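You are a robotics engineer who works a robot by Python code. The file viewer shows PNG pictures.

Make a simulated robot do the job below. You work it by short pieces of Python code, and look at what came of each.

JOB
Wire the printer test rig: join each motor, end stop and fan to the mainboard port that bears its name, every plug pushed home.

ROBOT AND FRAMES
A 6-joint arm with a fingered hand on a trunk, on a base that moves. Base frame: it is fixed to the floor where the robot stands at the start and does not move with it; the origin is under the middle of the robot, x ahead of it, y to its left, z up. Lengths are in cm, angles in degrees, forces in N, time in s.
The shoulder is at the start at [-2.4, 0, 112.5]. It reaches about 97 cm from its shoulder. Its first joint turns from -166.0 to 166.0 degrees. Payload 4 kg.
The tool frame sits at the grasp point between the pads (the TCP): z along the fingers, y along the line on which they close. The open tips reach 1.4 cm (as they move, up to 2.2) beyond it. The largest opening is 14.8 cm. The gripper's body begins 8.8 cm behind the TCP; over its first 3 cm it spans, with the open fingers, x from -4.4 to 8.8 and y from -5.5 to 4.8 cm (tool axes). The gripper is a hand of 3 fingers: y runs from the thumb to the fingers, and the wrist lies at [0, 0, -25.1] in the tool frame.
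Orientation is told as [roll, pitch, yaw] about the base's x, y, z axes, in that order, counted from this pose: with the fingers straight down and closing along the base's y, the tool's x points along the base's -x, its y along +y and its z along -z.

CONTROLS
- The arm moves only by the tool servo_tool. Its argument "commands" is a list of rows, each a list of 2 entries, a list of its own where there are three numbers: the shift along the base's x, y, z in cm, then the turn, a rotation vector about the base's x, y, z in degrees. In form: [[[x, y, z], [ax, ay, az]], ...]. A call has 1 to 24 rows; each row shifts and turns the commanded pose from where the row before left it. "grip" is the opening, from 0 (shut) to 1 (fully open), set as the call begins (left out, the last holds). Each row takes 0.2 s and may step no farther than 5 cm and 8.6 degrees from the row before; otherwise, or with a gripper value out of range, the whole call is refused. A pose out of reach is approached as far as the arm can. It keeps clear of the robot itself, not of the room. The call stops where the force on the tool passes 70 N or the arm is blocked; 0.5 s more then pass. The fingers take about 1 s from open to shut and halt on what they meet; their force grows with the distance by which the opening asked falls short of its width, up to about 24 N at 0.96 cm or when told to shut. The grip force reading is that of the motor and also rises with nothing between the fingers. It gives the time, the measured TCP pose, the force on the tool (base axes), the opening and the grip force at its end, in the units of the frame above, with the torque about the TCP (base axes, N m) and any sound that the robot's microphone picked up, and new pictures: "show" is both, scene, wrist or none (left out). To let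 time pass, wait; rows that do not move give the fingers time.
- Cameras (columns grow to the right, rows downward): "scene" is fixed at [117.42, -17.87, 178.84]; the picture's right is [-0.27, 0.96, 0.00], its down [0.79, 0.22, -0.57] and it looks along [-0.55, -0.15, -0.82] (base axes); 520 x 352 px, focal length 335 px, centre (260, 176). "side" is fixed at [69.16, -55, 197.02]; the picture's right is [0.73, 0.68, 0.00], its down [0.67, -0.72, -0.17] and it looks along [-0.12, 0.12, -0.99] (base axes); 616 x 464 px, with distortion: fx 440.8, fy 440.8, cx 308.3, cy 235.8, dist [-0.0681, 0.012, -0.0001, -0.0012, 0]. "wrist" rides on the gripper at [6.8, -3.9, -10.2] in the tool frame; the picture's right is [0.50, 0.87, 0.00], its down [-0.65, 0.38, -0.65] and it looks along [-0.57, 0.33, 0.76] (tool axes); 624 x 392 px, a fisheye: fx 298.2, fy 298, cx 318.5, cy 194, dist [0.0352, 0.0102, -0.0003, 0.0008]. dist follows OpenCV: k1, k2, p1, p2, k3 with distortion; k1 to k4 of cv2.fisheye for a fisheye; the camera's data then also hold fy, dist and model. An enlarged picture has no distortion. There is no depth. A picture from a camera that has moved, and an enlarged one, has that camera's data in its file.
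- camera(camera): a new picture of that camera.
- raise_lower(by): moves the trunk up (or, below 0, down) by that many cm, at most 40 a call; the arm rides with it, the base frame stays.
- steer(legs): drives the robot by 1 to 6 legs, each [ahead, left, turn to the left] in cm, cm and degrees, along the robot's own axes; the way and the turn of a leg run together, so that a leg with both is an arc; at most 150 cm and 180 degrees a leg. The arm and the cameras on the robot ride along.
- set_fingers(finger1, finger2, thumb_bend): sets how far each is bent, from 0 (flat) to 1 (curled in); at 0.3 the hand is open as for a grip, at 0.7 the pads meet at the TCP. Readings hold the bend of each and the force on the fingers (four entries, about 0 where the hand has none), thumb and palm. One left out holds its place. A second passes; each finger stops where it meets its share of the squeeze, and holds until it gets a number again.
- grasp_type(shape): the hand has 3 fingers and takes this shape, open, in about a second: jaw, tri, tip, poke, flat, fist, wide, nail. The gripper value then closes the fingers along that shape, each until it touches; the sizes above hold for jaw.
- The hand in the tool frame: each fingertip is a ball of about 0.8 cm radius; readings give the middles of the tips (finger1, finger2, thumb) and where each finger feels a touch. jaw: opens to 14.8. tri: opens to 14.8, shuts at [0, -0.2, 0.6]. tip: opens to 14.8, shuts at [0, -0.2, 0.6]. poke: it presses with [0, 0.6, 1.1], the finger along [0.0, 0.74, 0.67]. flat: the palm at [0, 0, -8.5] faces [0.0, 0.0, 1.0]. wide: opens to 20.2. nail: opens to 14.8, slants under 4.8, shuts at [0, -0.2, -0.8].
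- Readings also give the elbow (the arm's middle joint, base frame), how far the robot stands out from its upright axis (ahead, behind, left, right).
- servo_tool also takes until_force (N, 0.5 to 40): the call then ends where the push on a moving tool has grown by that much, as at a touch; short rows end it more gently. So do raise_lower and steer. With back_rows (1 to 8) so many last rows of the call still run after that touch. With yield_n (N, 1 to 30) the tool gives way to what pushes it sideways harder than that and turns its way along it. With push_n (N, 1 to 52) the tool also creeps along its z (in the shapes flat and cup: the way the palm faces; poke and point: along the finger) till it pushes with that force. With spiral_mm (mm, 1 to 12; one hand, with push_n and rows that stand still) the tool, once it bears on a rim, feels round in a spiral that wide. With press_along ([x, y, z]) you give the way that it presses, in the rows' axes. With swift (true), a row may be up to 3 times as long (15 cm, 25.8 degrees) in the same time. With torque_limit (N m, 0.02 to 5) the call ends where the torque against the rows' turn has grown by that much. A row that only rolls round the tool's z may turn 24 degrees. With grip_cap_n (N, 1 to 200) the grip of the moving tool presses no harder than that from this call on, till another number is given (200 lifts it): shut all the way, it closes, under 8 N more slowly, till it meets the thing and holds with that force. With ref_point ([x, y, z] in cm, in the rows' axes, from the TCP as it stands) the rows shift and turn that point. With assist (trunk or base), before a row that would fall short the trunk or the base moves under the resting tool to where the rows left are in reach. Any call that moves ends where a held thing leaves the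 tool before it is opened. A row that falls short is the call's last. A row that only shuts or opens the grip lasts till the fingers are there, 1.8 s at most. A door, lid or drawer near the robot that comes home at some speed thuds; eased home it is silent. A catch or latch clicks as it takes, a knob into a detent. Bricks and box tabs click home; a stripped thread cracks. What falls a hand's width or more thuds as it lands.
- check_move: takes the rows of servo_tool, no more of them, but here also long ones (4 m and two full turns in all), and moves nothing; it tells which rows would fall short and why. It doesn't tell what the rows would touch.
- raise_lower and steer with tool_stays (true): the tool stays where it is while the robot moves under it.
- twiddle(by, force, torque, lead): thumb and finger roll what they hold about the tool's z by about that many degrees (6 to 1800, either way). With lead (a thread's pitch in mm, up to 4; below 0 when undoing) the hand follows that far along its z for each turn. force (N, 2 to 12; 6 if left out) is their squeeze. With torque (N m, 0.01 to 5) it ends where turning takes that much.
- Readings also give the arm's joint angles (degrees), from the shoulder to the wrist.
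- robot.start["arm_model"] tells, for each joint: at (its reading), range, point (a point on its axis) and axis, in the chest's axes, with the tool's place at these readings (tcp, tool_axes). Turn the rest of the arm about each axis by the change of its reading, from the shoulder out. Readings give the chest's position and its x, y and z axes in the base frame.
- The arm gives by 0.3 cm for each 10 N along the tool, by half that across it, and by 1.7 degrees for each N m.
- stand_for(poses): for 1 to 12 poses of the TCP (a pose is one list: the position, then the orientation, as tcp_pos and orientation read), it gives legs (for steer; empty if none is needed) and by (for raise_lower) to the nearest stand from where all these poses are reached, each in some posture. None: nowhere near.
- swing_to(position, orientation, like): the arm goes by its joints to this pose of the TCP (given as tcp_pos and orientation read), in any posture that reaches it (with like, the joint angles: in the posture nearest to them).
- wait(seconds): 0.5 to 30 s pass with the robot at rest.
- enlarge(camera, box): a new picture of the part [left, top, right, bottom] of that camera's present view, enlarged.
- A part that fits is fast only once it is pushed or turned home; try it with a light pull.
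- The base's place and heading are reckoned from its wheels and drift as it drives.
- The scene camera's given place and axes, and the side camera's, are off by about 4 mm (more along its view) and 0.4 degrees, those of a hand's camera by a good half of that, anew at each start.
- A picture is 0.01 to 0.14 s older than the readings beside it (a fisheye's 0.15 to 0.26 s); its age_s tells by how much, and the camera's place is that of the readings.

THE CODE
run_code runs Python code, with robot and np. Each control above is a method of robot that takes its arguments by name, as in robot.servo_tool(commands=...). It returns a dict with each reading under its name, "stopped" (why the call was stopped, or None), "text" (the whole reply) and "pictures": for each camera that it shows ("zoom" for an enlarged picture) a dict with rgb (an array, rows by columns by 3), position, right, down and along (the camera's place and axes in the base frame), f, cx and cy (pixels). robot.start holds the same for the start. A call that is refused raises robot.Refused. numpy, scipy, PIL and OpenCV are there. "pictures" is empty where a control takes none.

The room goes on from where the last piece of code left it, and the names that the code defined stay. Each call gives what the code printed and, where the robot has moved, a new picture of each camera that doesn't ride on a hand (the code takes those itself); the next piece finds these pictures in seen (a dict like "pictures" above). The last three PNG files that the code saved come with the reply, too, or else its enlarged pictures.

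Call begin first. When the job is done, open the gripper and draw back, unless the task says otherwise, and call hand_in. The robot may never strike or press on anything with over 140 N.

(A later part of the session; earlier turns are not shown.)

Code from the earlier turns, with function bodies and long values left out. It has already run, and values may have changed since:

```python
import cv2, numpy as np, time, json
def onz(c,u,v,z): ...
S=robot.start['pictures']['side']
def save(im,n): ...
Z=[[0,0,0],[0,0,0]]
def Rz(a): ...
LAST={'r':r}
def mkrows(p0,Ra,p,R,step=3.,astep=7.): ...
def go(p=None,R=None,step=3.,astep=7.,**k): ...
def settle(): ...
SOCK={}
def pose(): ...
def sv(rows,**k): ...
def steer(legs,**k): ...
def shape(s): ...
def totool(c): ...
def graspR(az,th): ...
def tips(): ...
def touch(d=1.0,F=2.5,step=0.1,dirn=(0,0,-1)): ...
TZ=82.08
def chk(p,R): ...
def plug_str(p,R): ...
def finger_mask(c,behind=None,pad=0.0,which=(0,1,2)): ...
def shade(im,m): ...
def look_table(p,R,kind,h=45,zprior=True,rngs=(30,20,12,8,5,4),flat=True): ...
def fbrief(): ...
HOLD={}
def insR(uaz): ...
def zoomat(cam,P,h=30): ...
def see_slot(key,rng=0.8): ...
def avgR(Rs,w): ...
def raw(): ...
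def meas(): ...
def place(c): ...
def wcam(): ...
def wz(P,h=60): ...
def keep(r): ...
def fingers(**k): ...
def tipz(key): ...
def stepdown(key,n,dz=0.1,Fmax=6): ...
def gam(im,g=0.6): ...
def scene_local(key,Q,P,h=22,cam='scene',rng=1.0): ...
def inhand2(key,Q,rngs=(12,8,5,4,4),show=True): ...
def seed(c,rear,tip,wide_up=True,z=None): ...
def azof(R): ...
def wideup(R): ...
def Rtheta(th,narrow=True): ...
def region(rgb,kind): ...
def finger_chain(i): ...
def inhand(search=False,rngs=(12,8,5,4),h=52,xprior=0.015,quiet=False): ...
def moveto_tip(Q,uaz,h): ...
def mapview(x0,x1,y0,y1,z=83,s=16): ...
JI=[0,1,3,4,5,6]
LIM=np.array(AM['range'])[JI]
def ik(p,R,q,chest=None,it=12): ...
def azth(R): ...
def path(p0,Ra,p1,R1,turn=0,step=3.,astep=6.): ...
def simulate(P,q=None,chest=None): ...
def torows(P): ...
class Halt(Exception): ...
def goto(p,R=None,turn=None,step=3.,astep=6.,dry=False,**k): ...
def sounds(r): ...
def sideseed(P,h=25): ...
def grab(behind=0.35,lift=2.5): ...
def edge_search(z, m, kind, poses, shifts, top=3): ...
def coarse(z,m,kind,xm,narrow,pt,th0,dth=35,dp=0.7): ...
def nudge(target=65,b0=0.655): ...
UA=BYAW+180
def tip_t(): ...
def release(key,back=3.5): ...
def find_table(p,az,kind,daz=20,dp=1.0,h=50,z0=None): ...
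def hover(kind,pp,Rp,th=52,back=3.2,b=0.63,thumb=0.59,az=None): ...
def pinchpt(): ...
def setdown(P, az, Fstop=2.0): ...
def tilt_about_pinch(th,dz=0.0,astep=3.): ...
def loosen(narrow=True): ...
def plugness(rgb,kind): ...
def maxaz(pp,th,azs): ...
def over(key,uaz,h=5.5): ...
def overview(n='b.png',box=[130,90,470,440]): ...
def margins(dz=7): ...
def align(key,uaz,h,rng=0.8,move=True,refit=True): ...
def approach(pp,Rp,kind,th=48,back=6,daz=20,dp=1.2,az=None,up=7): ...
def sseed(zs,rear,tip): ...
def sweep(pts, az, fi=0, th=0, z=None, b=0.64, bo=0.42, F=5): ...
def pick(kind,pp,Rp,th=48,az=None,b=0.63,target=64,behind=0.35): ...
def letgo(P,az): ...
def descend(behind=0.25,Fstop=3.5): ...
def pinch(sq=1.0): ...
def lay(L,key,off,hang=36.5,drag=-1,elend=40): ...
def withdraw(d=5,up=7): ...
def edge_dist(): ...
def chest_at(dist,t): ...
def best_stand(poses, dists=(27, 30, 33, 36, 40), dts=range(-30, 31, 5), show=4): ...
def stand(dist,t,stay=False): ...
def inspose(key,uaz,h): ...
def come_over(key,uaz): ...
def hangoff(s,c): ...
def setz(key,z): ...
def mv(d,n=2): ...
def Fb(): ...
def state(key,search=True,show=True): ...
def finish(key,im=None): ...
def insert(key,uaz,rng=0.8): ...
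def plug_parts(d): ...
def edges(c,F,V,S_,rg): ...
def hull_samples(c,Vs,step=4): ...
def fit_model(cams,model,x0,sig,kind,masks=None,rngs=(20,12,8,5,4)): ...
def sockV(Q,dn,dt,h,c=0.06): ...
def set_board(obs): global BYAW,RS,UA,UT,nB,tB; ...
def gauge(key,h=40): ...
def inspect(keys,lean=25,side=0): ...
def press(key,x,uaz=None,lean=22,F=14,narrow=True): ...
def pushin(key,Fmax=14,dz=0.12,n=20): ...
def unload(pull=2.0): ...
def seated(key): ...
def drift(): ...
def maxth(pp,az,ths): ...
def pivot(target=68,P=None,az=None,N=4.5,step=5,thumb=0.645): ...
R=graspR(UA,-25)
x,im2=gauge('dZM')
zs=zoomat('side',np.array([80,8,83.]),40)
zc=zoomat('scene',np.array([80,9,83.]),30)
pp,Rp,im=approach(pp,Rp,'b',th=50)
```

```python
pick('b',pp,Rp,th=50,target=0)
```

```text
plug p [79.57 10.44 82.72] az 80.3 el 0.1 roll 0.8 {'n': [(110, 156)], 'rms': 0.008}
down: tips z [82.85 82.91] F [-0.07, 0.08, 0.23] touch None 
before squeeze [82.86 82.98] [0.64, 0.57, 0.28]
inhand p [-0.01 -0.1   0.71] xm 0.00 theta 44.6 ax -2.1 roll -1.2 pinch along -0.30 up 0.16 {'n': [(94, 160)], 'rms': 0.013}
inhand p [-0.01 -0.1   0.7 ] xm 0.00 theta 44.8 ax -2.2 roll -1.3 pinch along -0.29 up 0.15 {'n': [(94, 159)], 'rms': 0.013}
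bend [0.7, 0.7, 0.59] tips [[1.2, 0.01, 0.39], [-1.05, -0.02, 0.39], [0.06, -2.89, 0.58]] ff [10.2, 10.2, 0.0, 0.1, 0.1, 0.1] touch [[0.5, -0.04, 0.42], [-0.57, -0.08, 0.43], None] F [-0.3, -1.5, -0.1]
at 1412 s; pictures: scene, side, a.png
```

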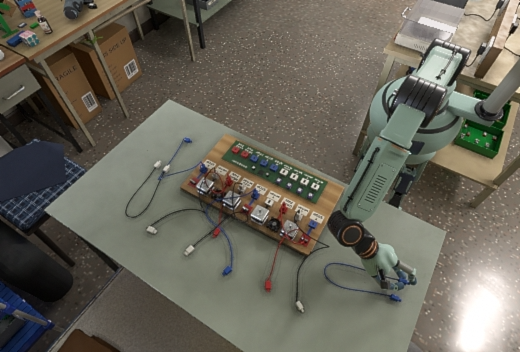

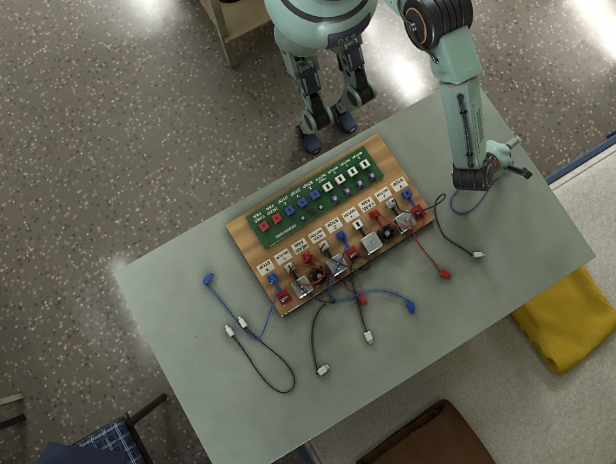

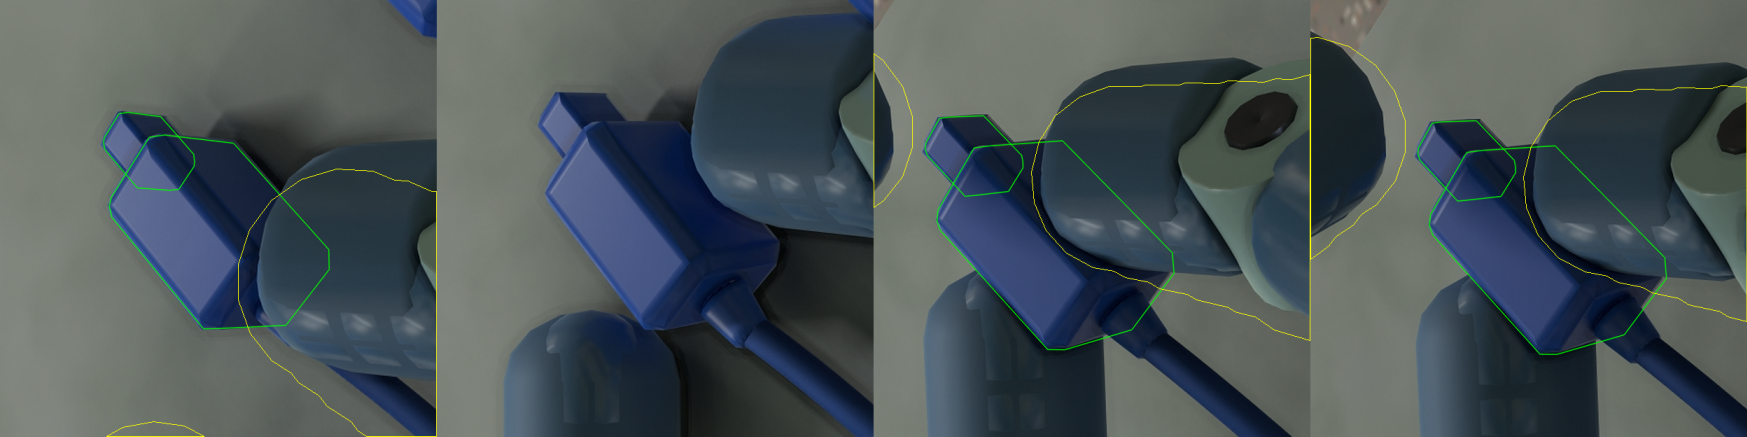

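```python
goto(pose()[0]+[-2,-1,3],step=1)
for az in (80,100,120,140):
    try: print(az,goto(np.array([73,7,85.]),graspR(az,-45),dry=True))
    except Halt as e: print(az,e)
save(pivot(74,P=[73,7],az=100,thumb=0.638,step=6),'a.png'); fbrief()
```

```text
80 [(0, [-27.0, 56.0, 0.0, 76.0, -48.0, 70.0, 140.0], 32, 9, np.float64(0.0))]
100 [(0, [-28.0, 50.0, 0.0, 92.0, -64.0, 56.0, 141.0], 31, 9, np.float64(0.0))]
120 [(0, [-27.0, 44.0, 0.0, 106.0, -87.0, 45.0, 147.0], 25, 11, np.float64(0.0))]
140 [(0, [-23.0, 41.0, 0.0, 116.0, -117.0, 38.0, 158.0], 14, 17, np.float64(0.001))]
stands: tip z 82.12 [-0.67, 0.97, 5.34] [10.0, 10.0, 0.1, 0.0, 6.4, 0.0]
  th -38 theta 51.0 lean 0.6 along -0.36 up 0.14 [0.11, -0.81, 2.67] [(70, 156)]
  th -32 theta 52.9 lean 4.7 along -0.31 up 0.20 [-0.6, -0.75, 4.03] [(73, 156)]
  th -27 theta 56.4 lean 7.0 along -0.28 up 0.10 [-0.31, -1.53, 4.59] [(88, 154)]
  th -20 theta 57.3 lean 12.2 along -0.25 up 0.10 [-0.12, -2.04, 5.33] [(91, 152)]
  th -15 theta 54.5 lean 20.5 along -0.30 up 0.10 [0.3, -1.2, 2.82] [(86, 155)]
inhand p [0.02 0.02 0.74] xm 0.04 theta 50.2 ax -2.6 roll 1.6 pinch along -0.30 up 0.11 {'n': [(90, 156)], 'rms': 0.013}
bend [0.69, 0.7, 0.6] tips [[1.25, 0.13, 0.44], [-1.14, 0.12, 0.44], [-0.05, -2.59, 0.59]] ff [9.5, 9.5, 0.1, 0.1, 0.0, 0.0] touch [[0.63, 0.08, 0.38], [-0.58, 0.05, 0.46], None] F [0.8, 0.6, -0.2]
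at 1434 s; pictures: scene, side, a.png
```

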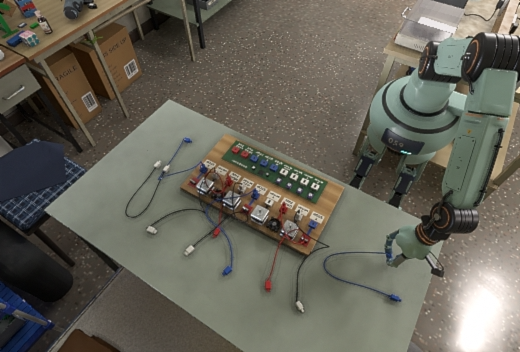

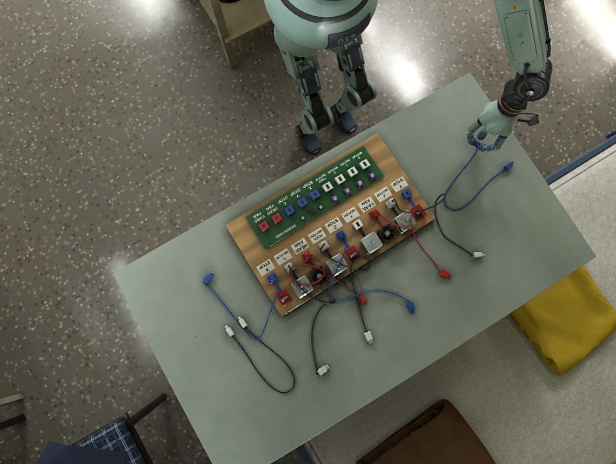

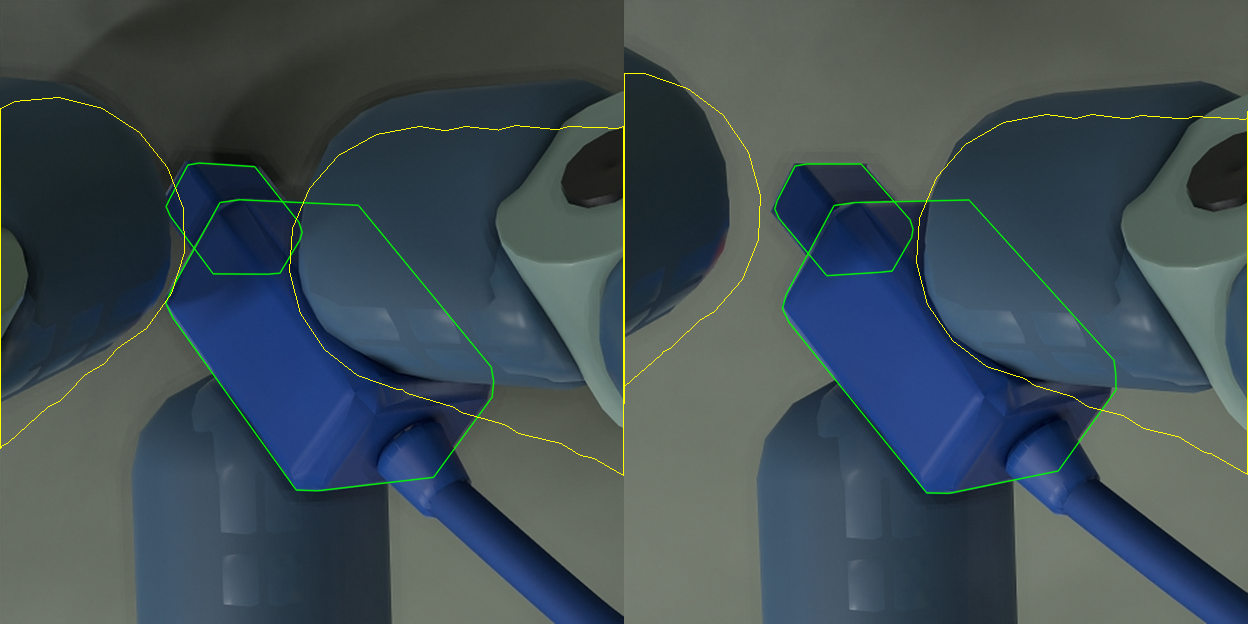

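```python
def pivot(target=76,P=None,az=None,N=5.5,step=5,thumb=0.65,n=10):
    p,R=meas(); az=azth(R)[0] if az is None else az
    P=(p+R@HOLD['p'])[:2] if P is None else P
    fingers(thumb_bend=thumb); R=graspR(az,HOLD['theta']-90); tg=np.array([P[0],P[1],TZ])-R@tip_t()
    goto(tg+[0,0,2.5],R,step=1.0,astep=5); settle(); sv([Z]); inhand(quiet=True)
    R=graspR(az,HOLD['theta']-90); tg=np.array([P[0],P[1],TZ])-R@tip_t()
    goto(tg+[0,0,0.35],R,step=0.6); settle()
    for i in range(12):
        r=mv(np.array([0,0,-0.1]))
        if r['mean force'][2]>N-1: break
    p,R=meas(); print('stands: tip z %.2f'%(p+R@tip_t())[2],r['mean force'],r['finger forces'])
    A=Rz(az)[:,0]; lean=0
    for i in range(n):
        p,R=pose(); pin=pinchpt(); P0=p+R@pin; Rn=graspR(az,azth(R)[1]+(step if lean<5 else 0))
        P0=P0+[0,0,np.clip((LAST['r']['mean force'][2]-LAST['r']['finger forces'][4]*0.5-N)*0.03,-0.08,0.08)]+A*np.clip(np.radians(lean+2)*2.3,-0.1,0.25)
        rows=mkrows(p,R,P0-Rn@pin,Rn,1,2.6); r=sv(rows+[Z,Z]); im=inhand(True,quiet=True); p,R=meas(); a=R@HOLD['R'][:,0]
        pn=pinchpt()-HOLD['p']; at=HOLD['R'][:,0]; lean=np.degrees(a@A)
        print('  th %.0f theta %.1f lean %.1f along %.2f up %.2f'%(azth(R)[1],HOLD['theta'],lean,pn@at,pn@np.cross([1,0,0],at)),r['mean force'],r['finger forces'][4],HOLD['q']['n'])
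        if HOLD['theta']>=target or abs(lean)>18: break
    go(pose()[0]+[0,0,2.0],step=0.5); fingers(thumb_bend=0.6); settle(); return np.hstack([im,inhand(True)])
save(pivot(73,thumb=0.648),'a.png'); fbrief()
```

```text
stands: tip z 82.01 [0.01, 0.03, 4.89] [10.3, 10.3, 0.0, 0.1, 0.6, 0.1]
  th -34 theta 57.4 lean -1.0 along -0.25 up 0.11 [-0.34, -0.33, 4.64] 0.0 [(65, 151)]
  th -29 theta 60.7 lean 0.8 along -0.27 up 0.08 [-0.01, -0.43, 5.01] 0.1 [(75, 151)]
  th -24 theta 65.9 lean 0.4 along -0.26 up 0.11 [0.24, -1.7, 3.4] 0.1 [(83, 146)]
  th -19 theta 72.2 lean -0.9 along -0.19 up 0.11 [-0.36, -1.73, 6.01] 0.0 [(86, 144)]
  th -14 theta 75.9 lean 0.4 along -0.19 up 0.13 [0.29, -1.77, 5.24] 0.1 [(84, 141)]
inhand p [0.   0.16 0.67] xm 0.02 theta 65.5 ax -1.6 roll 1.5 pinch along -0.21 up 0.18 {'n': [(86, 146)], 'rms': 0.011}
bend [0.69, 0.7, 0.6] tips [[1.11, 0.1, 0.43], [-1.09, 0.08, 0.39], [0.01, -2.6, 0.64]] ff [9.5, 9.5, 0.1, 0.0, 0.0, 0.1] touch [[0.6, 0.1, 0.49], [-0.59, 0.06, 0.48], None] F [0.3, -0.6, -0.6]
at 1450 s; pictures: scene, side, a.png
```

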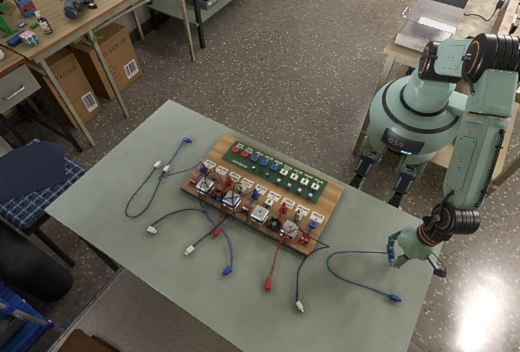

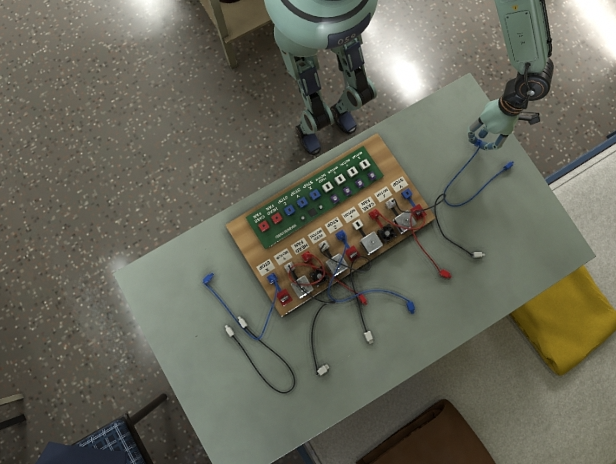

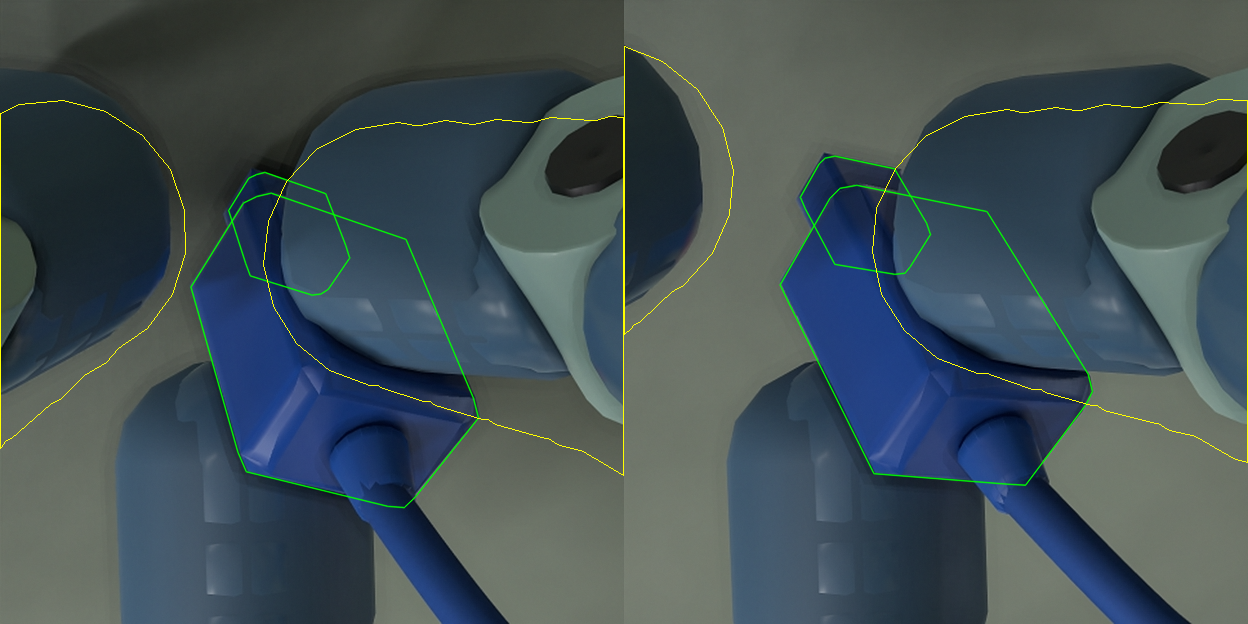

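```python
goto(np.array([72,2,102.]),graspR(130,-28),step=1.2,until_force=5)
goto(np.array([69,-10,101.]),graspR(UA,-26),step=1.2,until_force=5)
come_over('dYS',UA); save(align('dYS',UA,4,rng=1.4),'a.png'); overview()
```

```text
(np.float64(39.60610668904167), 40, 17.4, 54, 7, [15.0, 42.0, 0.0, 92.0, 32.0, 17.0, -42.0])
(np.float64(36.341659438413764), 40, 12.4, 52, 7, [10.0, 41.0, 0.0, 95.0, 27.0, 14.0, -33.0])
(np.float64(35.62691756002486), 40, -12.6, 55, 6, [-16.0, 42.0, 0.0, 92.0, -28.0, 16.0, 42.0])
(np.float64(35.564114970816625), 36, 17.4, 45, 12, [16.0, 38.0, 0.0, 102.0, 45.0, 14.0, -57.0])
base [12.33, 14.48, -15.9] None
stand [39.7 17.3]
t 1468.6 p [67.14, -16.01, 93.06] o [24.5, 1.5, -107.0] F [0.0, -0.9, 0.1] T [0.0, -0.03, 0.02] w 1.46 ff 9.3 q [15.1, 35.2, 0.0, 92.3, 23.2, 23.2, -33.0]   []
descent ends [ 15.    42.44   0.    92.35  32.62  16.73 -42.85] margin 54 jump 2 err 0.001
inhand p [-0.    0.16  0.69] xm 0.01 theta 63.1 ax -1.0 roll 1.3 pinch along -0.22 up 0.18 {'n': [(90, 150)], 'rms': 0.012}
slot [ 67.72 -16.15  85.03] 0.91 moved [ 0.18 -0.01] tip-slot n,t,z [-0.22 -0.02  5.47] axis [-0.04  0.02 -1.  ]
at 1470 s; pictures: scene, side, a.png, b.png
```

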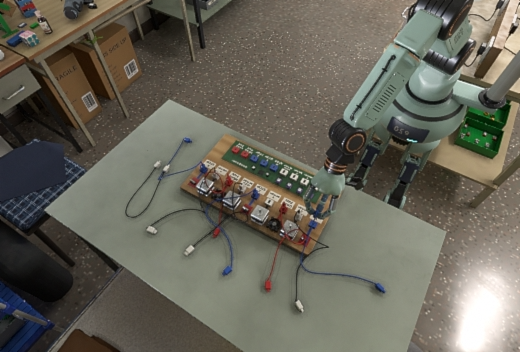

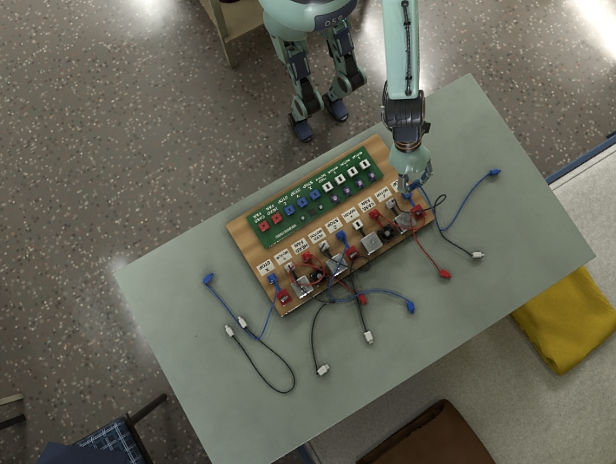

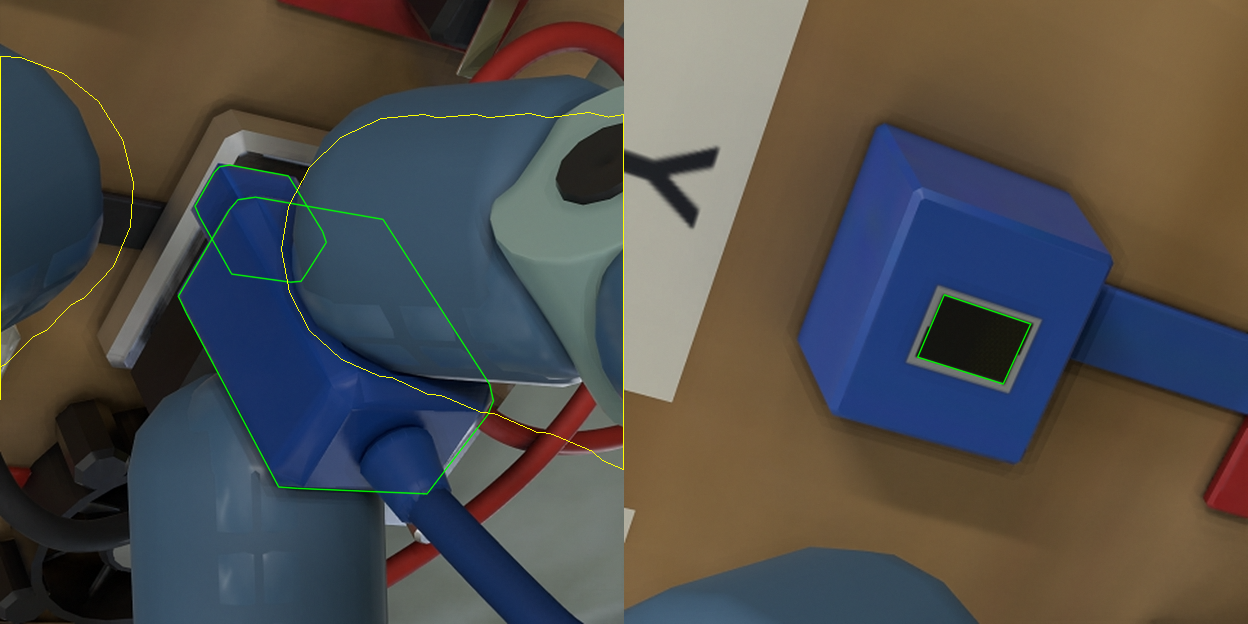

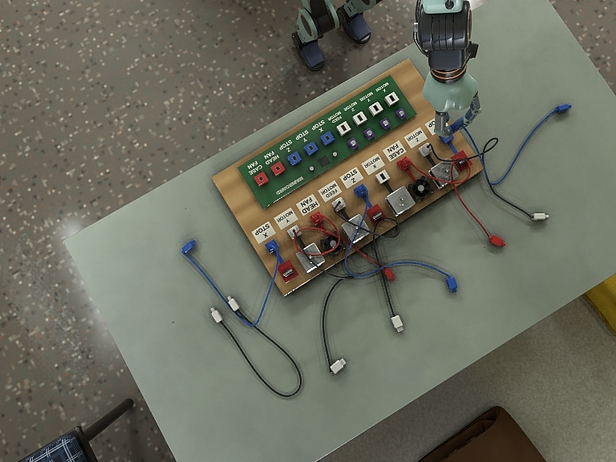

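```python
fingers(thumb_bend=0.607); insert('dYS',UA)
```

```text
inhand p [-0.01  0.17  0.72] xm 0.00 theta 63.5 ax -1.3 roll 2.3 pinch along -0.24 up 0.19 {'n': [(90, 149)], 'rms': 0.012}
slot [ 67.78 -16.19  85.03] 0.88 moved [ 0.05 -0.04] tip-slot n,t,z [-0.06 -0.06  3.99] axis [ 0.   -0.01 -1.  ]
inhand p [-0.01  0.16  0.71] xm -0.00 theta 63.4 ax -1.1 roll 0.9 pinch along -0.24 up 0.19 {'n': [(89, 149)], 'rms': 0.011}
slot [ 67.72 -16.19  85.03] 0.88 moved [-0.06  0.  ] tip-slot n,t,z [ 0.1  -0.03  2.39] axis [ 0.    0.01 -1.  ]
0.12:0.1(0.3,-0.2) 0.07:0.8(-0.1,-0.2) -0.02:1.6(0.0,-0.2) -0.15:3.2(-0.5,-0.3) -0.19:4.2(-0.1,-0.2) -0.18:5.7(-0.6,0.0)[-3,1 d-0.13] -0.24:6.2(-0.5,-0.1)[-5,2 d-0.25] -0.28:7.3(-0.6,-0.1)[-5,4 d-0.24] -0.28:8.9(-1.5,-0.0)[-4,3 d-0.33] -0.42:8.0(-1.4,0.4)[-7,6 d-0.37] -0.65:7.7(-2.0,0.5)['heard: snap'] -0.70:8.9(-2.1,1.7) -0.71:11.1(-2.7,1.6) -0.76:12.6(-3.9,2.2) -0.79:12.7(-3.4,1.8) -0.84:15.4(-3.5,2.5)
pull 12.0 9.5 5.9 3.4 3.7 1.6 1.5 -0.3 -3.1
dYS gap -0.08 tilt 4.1 -1.4 shift [ 0.08 -0.03 -0.04] [(319, 365)] 0.007
seated dYS 8
at 1498 s; pictures: scene, side, a.png
```

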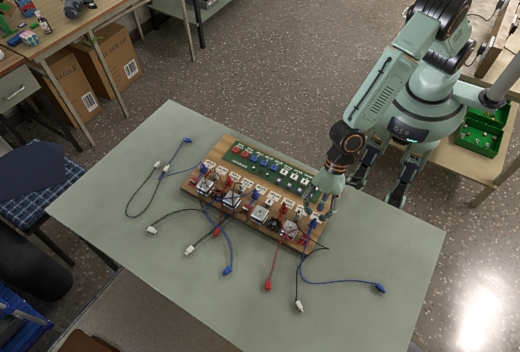

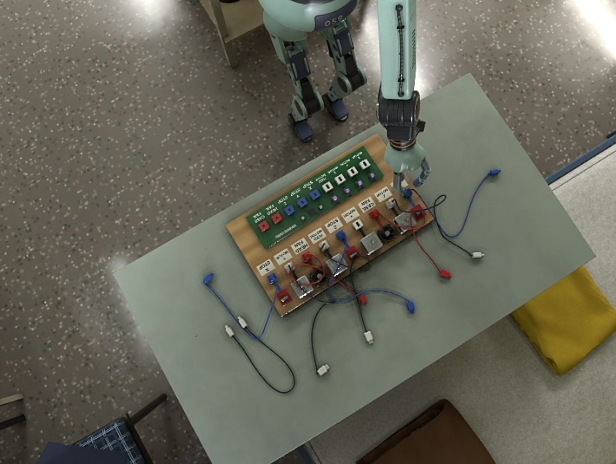

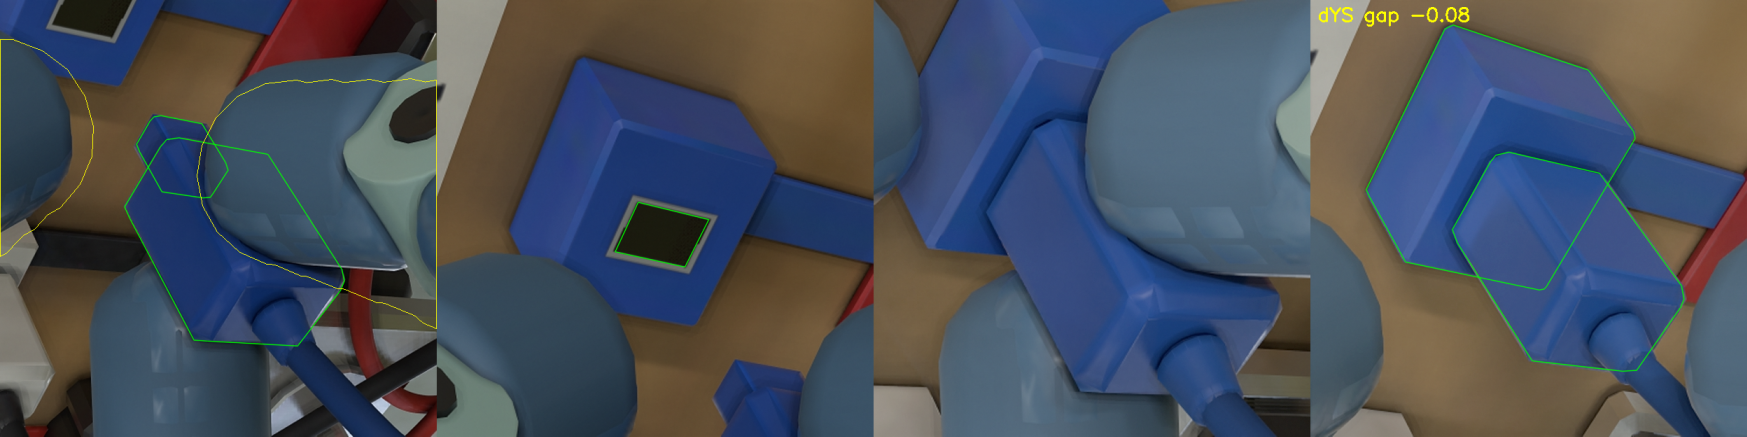

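```python
withdraw(); goto(pose()[0]+[-2,0,8],step=2)
zs=zoomat('side',np.array([57,-69,83.]),45); save(zs['rgb'],'a.png'); zc=zoomat('scene',np.array([57,-69,83.]),30); save(zc['rgb'],'b.png')
print(drift())
```

```text
[ 0.37 -1.11  0.  ]
at 1505 s; pictures: scene, side, a.png, b.png
```

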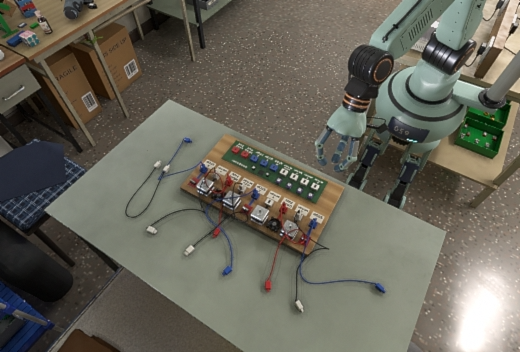

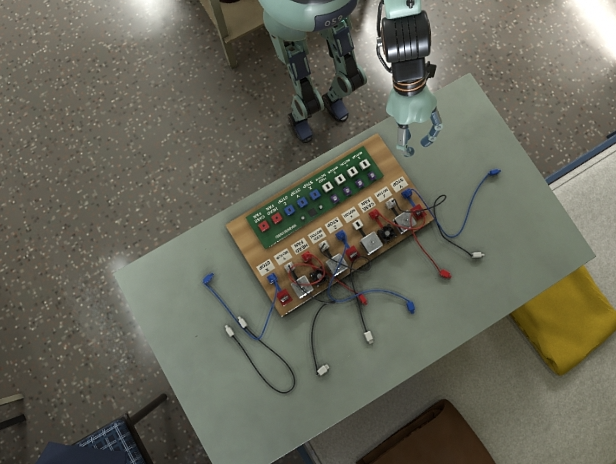

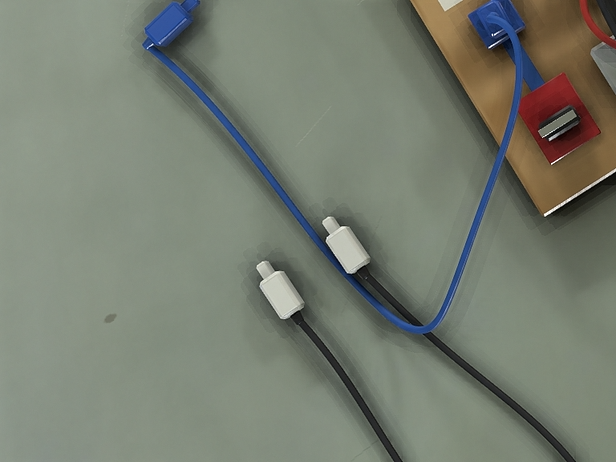

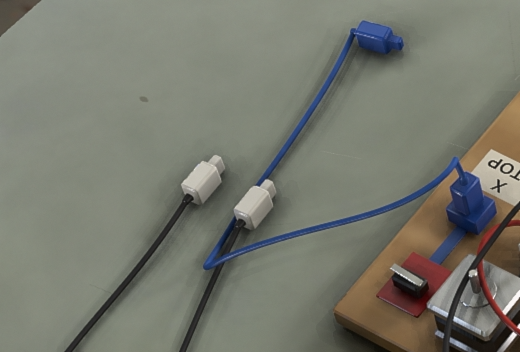

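```python
pp,Rp=sseed(zs,(295,314),(262,263))
print(LAST['r']['chest position'] if 'chest position' in LAST['r'] else [k for k in LAST['r']])
def feas(pp,az,th,d,t,q0=None):
    R=graspR(az,th); out=[]
    for p in (pp-R[:,2]*3.5,pp):
        best=None
        for q in ([0,55,0,60,0,80,0],[0,55,0,60,60,80,60],[0,55,0,60,-60,80,-60]):
            q2,e=ik(p,R,np.array(q,float),chest_at(d,t)); m=min((q2[JI]-LIM[:,0]).min(),(LIM[:,1]-q2[JI]).min())
            if e<0.01 and (best is None or m>best[0]): best=(round(m),q2.round(0).tolist())
        out.append(best)
    return out
for th in (35,40,45,50):
    print(th,feas(pp,azof(Rp),th,27,-53))
```

```text
p [ 58.5  -73.29  82.88] az 167.8 el 0.0 roll 0.0
[6.77, 15.81, 112.93]
35 [None, None]
40 [None, None]
45 [None, None]
50 [None, None]
at 1505 s; pictures: none, as the robot has not moved
```

```python
for px in [(116,270),(212,462),(470,74)]:
    q=onz(S,*px,TZ); print(q,q[0]*0.961-q[1]*0.276,q[0]*0.276+q[1]*0.961)
for th in (10,15,20,25,30):
    print(th,feas(pp,azof(Rp),th,27.5,-45),feas(pp,azof(Rp),th,27.5,-60))
print(pose()[0],edge_dist())
```

```text
[ 24.73 -81.88  82.08] 46.35972503547133 -71.85791523885433
[ 77.03 -98.2   82.08] 101.12448434057816 -73.10975551008333
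[57.18 26.05 82.08] 47.75938726284895 40.81953351732537
10 [(51, [8.0, 52.0, 0.0, 66.0, -1.0, 64.0, -11.0]), (55, [8.0, 55.0, 0.0, 67.0, -1.0, 60.0, -11.0])] [(51, [-6.0, 52.0, 0.0, 66.0, -1.0, 64.0, 2.0]), (55, [-6.0, 54.0, 0.0, 68.0, -1.0, 60.0, 2.0])]
15 [(41, [7.0, 57.0, 0.0, 56.0, -2.0, 74.0, -10.0]), (46, [7.0, 59.0, 0.0, 59.0, -2.0, 69.0, -10.0])] [(42, [-6.0, 57.0, 0.0, 57.0, -0.0, 73.0, 2.0]), (46, [-6.0, 58.0, 0.0, 60.0, -0.0, 69.0, 2.0])]
20 [(31, [7.0, 63.0, 0.0, 45.0, -3.0, 84.0, -10.0]), (37, [7.0, 64.0, 0.0, 50.0, -3.0, 78.0, -10.0])] [(31, [-6.0, 63.0, 0.0, 46.0, -0.0, 84.0, 2.0]), (37, [-6.0, 63.0, 0.0, 51.0, -0.0, 78.0, 2.0])]
25 [(18, [6.0, 72.0, 0.0, 28.0, -4.0, 97.0, -10.0]), (26, [7.0, 70.0, 0.0, 38.0, -4.0, 89.0, -10.0])] [(18, [-6.0, 71.0, 0.0, 29.0, -0.0, 97.0, 2.0]), (26, [-6.0, 69.0, 0.0, 39.0, -0.0, 89.0, 2.0])]
30 [None, (8, [6.0, 83.0, 0.0, 12.0, -5.0, 107.0, -11.0])] [None, (10, [-6.0, 81.0, 0.0, 16.0, 0.0, 105.0, 2.0])]
[ 61.85 -15.19 109.45] (39.71576, 17.317030000000003)
at 1505 s; pictures: none, as the robot has not moved
```

```python
goto(np.array([52,-5,112.]),graspR(UA,0),step=2.5)
stand(38,-50); stand(28,-50)
pp,Rp,im=approach(pp,Rp,'w',th=20,dp=2.0,up=6); save(im,'a.png'); save(wcam()['rgb'],'b.png')
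```

```text
base [-4.65, -51.25, -16.4] None
stand [ 37.9 -50.5]
base [4.64, -53.66, -16.6] None
stand [ 28.3 -50.3]
t 1518.9 p [60.51, -73.69, 88.69] o [-19.6, 0.0, -102.1] F [0.1, 0.4, -0.1] T [0.01, 0.0, 0.02] w 3.72 ff 0.0 q [2.5, 62.9, 0.0, 41.1, -2.0, 87.9, -6.3]   []
found p [ 57.92 -73.73  82.75] az 167.3 el 0.5 roll -0.1 {'n': [(176, 176)], 'rms': 0.008}
at 1519 s; pictures: scene, side, a.png, b.png
```

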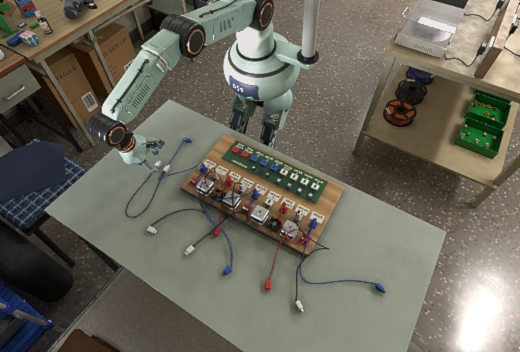

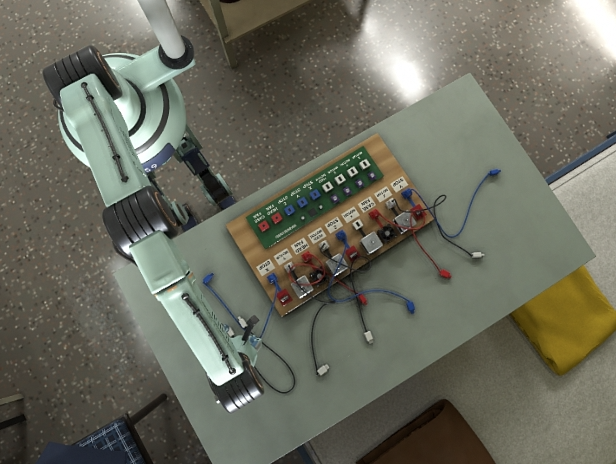

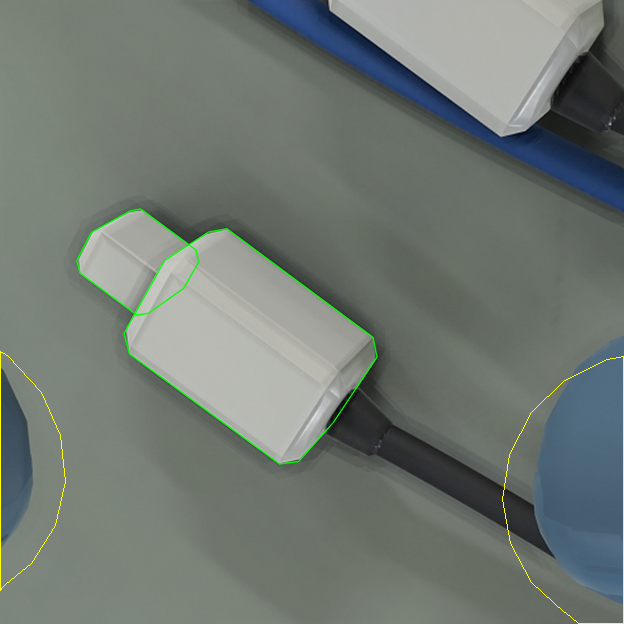

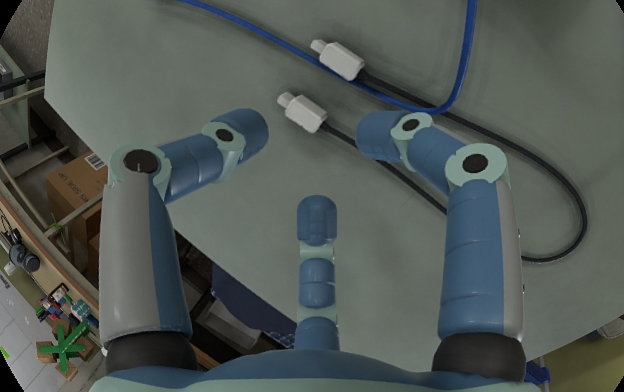

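```python
for P,az in (([43,-77],180),([43,-77],200),([41,-78],185),([40,-78],200)):
    print(P,az,[(th,feas(np.array(P+[TZ+0.8]),az,th,28.3,-50.3)) for th in (50,58)])
pick('w',pp,Rp,th=20,target=0)
```

```text
[43, -77] 180 [(50, [(15, [5.0, 67.0, 0.0, 53.0, -16.0, 100.0, -17.0]), (21, [5.0, 65.0, 0.0, 61.0, -16.0, 94.0, -16.0])]), (58, [(1, [4.0, 76.0, 0.0, 37.0, -18.0, 114.0, -19.0]), (10, [5.0, 72.0, 0.0, 51.0, -18.0, 105.0, -17.0])])]
[43, -77] 200 [(50, [(25, [-1.0, 61.0, 0.0, 67.0, -26.0, 90.0, -24.0]), (31, [0.0, 60.0, 0.0, 72.0, -27.0, 84.0, -23.0])]), (58, [(15, [-2.0, 67.0, 0.0, 57.0, -29.0, 100.0, -25.0]), (21, [-1.0, 66.0, 0.0, 65.0, -30.0, 94.0, -23.0])])]
[41, -78] 185 [(50, [(21, [5.0, 63.0, 0.0, 62.0, -19.0, 94.0, -19.0]), (26, [6.0, 62.0, 0.0, 69.0, -20.0, 89.0, -18.0])]), (58, [(9, [4.0, 70.0, 0.0, 51.0, -22.0, 106.0, -20.0]), (16, [5.0, 68.0, 0.0, 60.0, -22.0, 99.0, -19.0])])]
[40, -78] 200 [(50, [(30, [0.0, 57.0, 0.0, 75.0, -27.0, 85.0, -23.0]), (35, [2.0, 57.0, 0.0, 80.0, -29.0, 80.0, -22.0])]), (58, [(21, [-1.0, 63.0, 0.0, 67.0, -30.0, 94.0, -23.0]), (26, [1.0, 63.0, 0.0, 73.0, -31.0, 89.0, -21.0])])]
plug p [ 57.98 -73.7   82.71] az 167.6 el -0.2 roll -0.3 {'n': [(130, 173)], 'rms': 0.005}
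down: tips z [82.87 82.92] F [-0.17, -0.05, -0.13] touch None 
before squeeze [82.89 82.95] [0.11, -0.5, 1.89]
inhand p [-0.02 -0.28  0.77] xm -0.01 theta 18.9 ax -1.4 roll 0.2 pinch along -0.52 up 0.12 {'n': [(107, 171)], 'rms': 0.006}
inhand p [-0.02 -0.28  0.77] xm -0.01 theta 18.9 ax -1.4 roll 0.2 pinch along -0.53 up 0.12 {'n': [(108, 171)], 'rms': 0.006}
bend [0.69, 0.69, 0.59] tips [[1.19, 0.24, 0.56], [-1.08, 0.12, 0.41], [-0.03, -2.75, 0.64]] ff [9.3, 9.4, 0.1, 0.0, 1.4, 0.1] touch [[0.5, 0.19, 0.44], [-0.63, 0.17, 0.55], [-0.02, -2.19, 0.9]] F [0.2, 0.4, 0.5]
at 1530 s; pictures: scene, side, a.png
```

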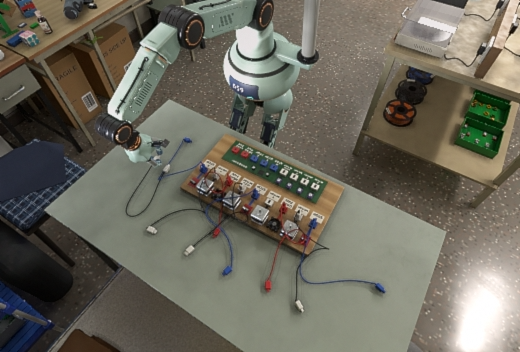

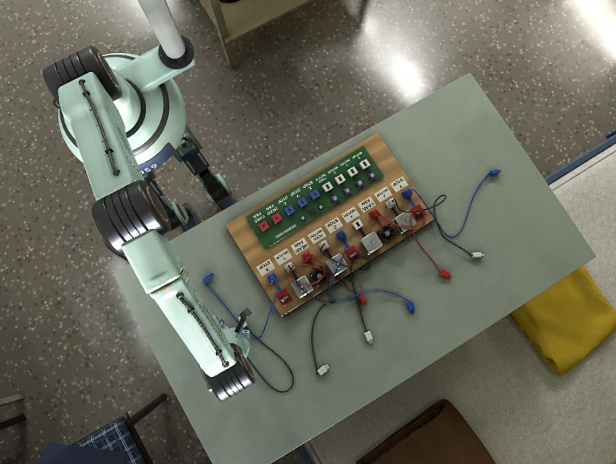

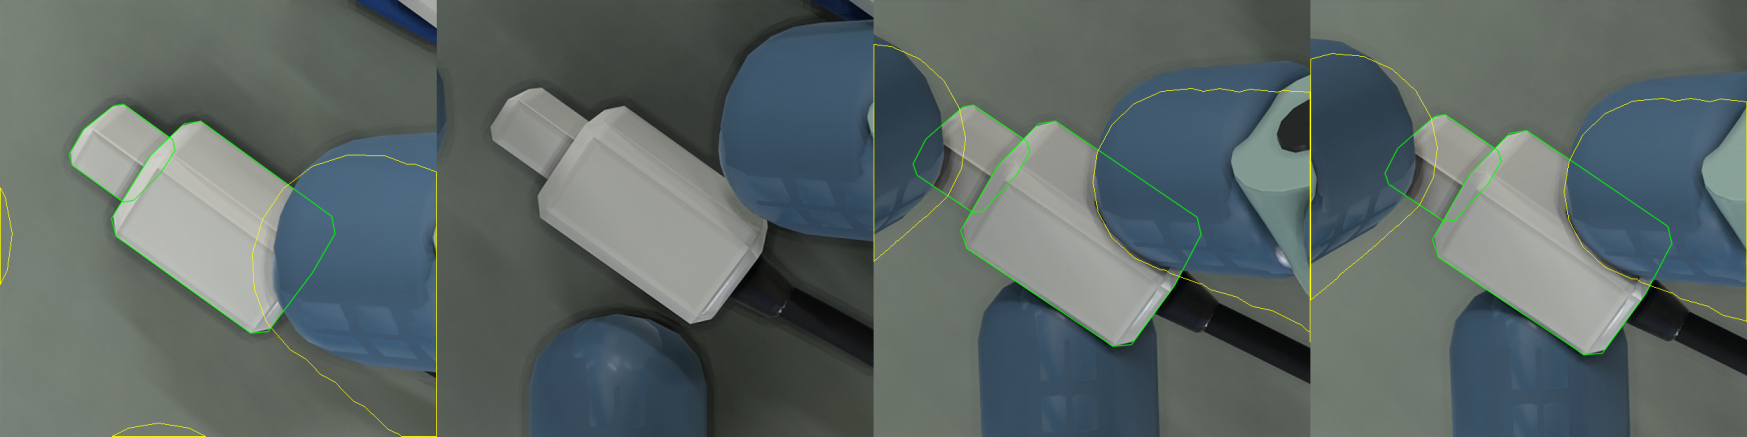

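```python
fingers(thumb_bend=0.56)
R=graspR(183,19); goto(np.array([41.5,-78.5,TZ+3.0])-R@HOLD['p'],R,step=0.8,until_force=4)
pp=letgo([41,-78.5],183)
pp,Rp,im=find_table(pp,183,'w',daz=20,dp=1.0); save(im,'a.png'); save(wcam()['rgb'],'b.png')
```

```text
let go from 0.3 cm [0.2, 0.4, 0.0, 0.0, 0.0, 0.1]
found p [ 41.12 -78.62  82.84] az 174.6 el -0.1 roll 10.6 {'n': [(169, 169)], 'rms': 0.003}
at 1547 s; pictures: scene, side, a.png, b.png
```

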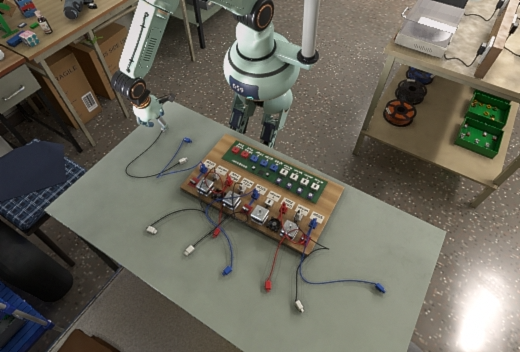

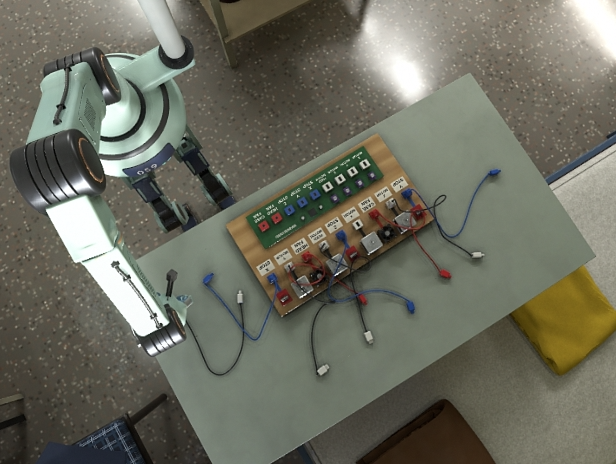

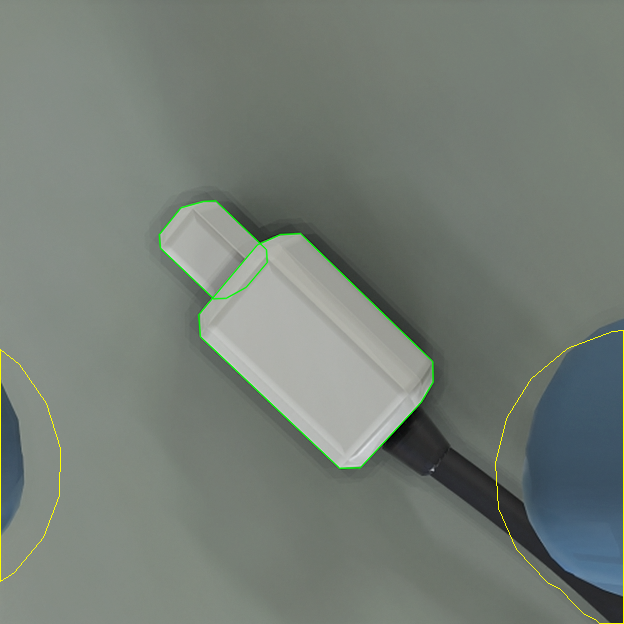

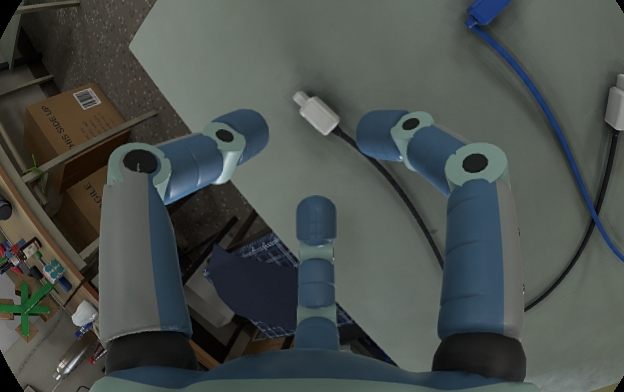

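```python
th=maxth(pp,177,[58,56,54,52,50]); print(th)
pick('w',pp,Rp,th=th-1,az=177,target=0)
```

```text
58
plug p [ 41.07 -78.61  82.88] az 174.8 el -1.0 roll 10.0 {'n': [(114, 157)], 'rms': 0.005}
down: tips z [83.01 82.88] F [-0.45, 0.04, 0.09] touch None 
before squeeze [83.01 83.11] [0.34, -0.51, 0.15]
inhand p [ 0.   -0.05  0.84] xm 0.00 theta 52.2 ax 0.3 roll 2.8 pinch along -0.37 up 0.28 {'n': [(104, 161)], 'rms': 0.008}
inhand p [ 0.   -0.05  0.85] xm 0.00 theta 52.2 ax 0.2 roll 2.9 pinch along -0.38 up 0.28 {'n': [(103, 161)], 'rms': 0.008}
bend [0.7, 0.7, 0.58] tips [[1.17, 0.0, 0.44], [-1.08, -0.07, 0.31], [0.01, -2.9, 0.47]] ff [9.8, 9.7, 0.0, 0.1, 0.1, 0.0] touch [[0.55, 0.02, 0.34], [-0.57, -0.04, 0.42], None] F [0.7, 0.1, -0.5]
at 1559 s; pictures: scene, side, a.png
```

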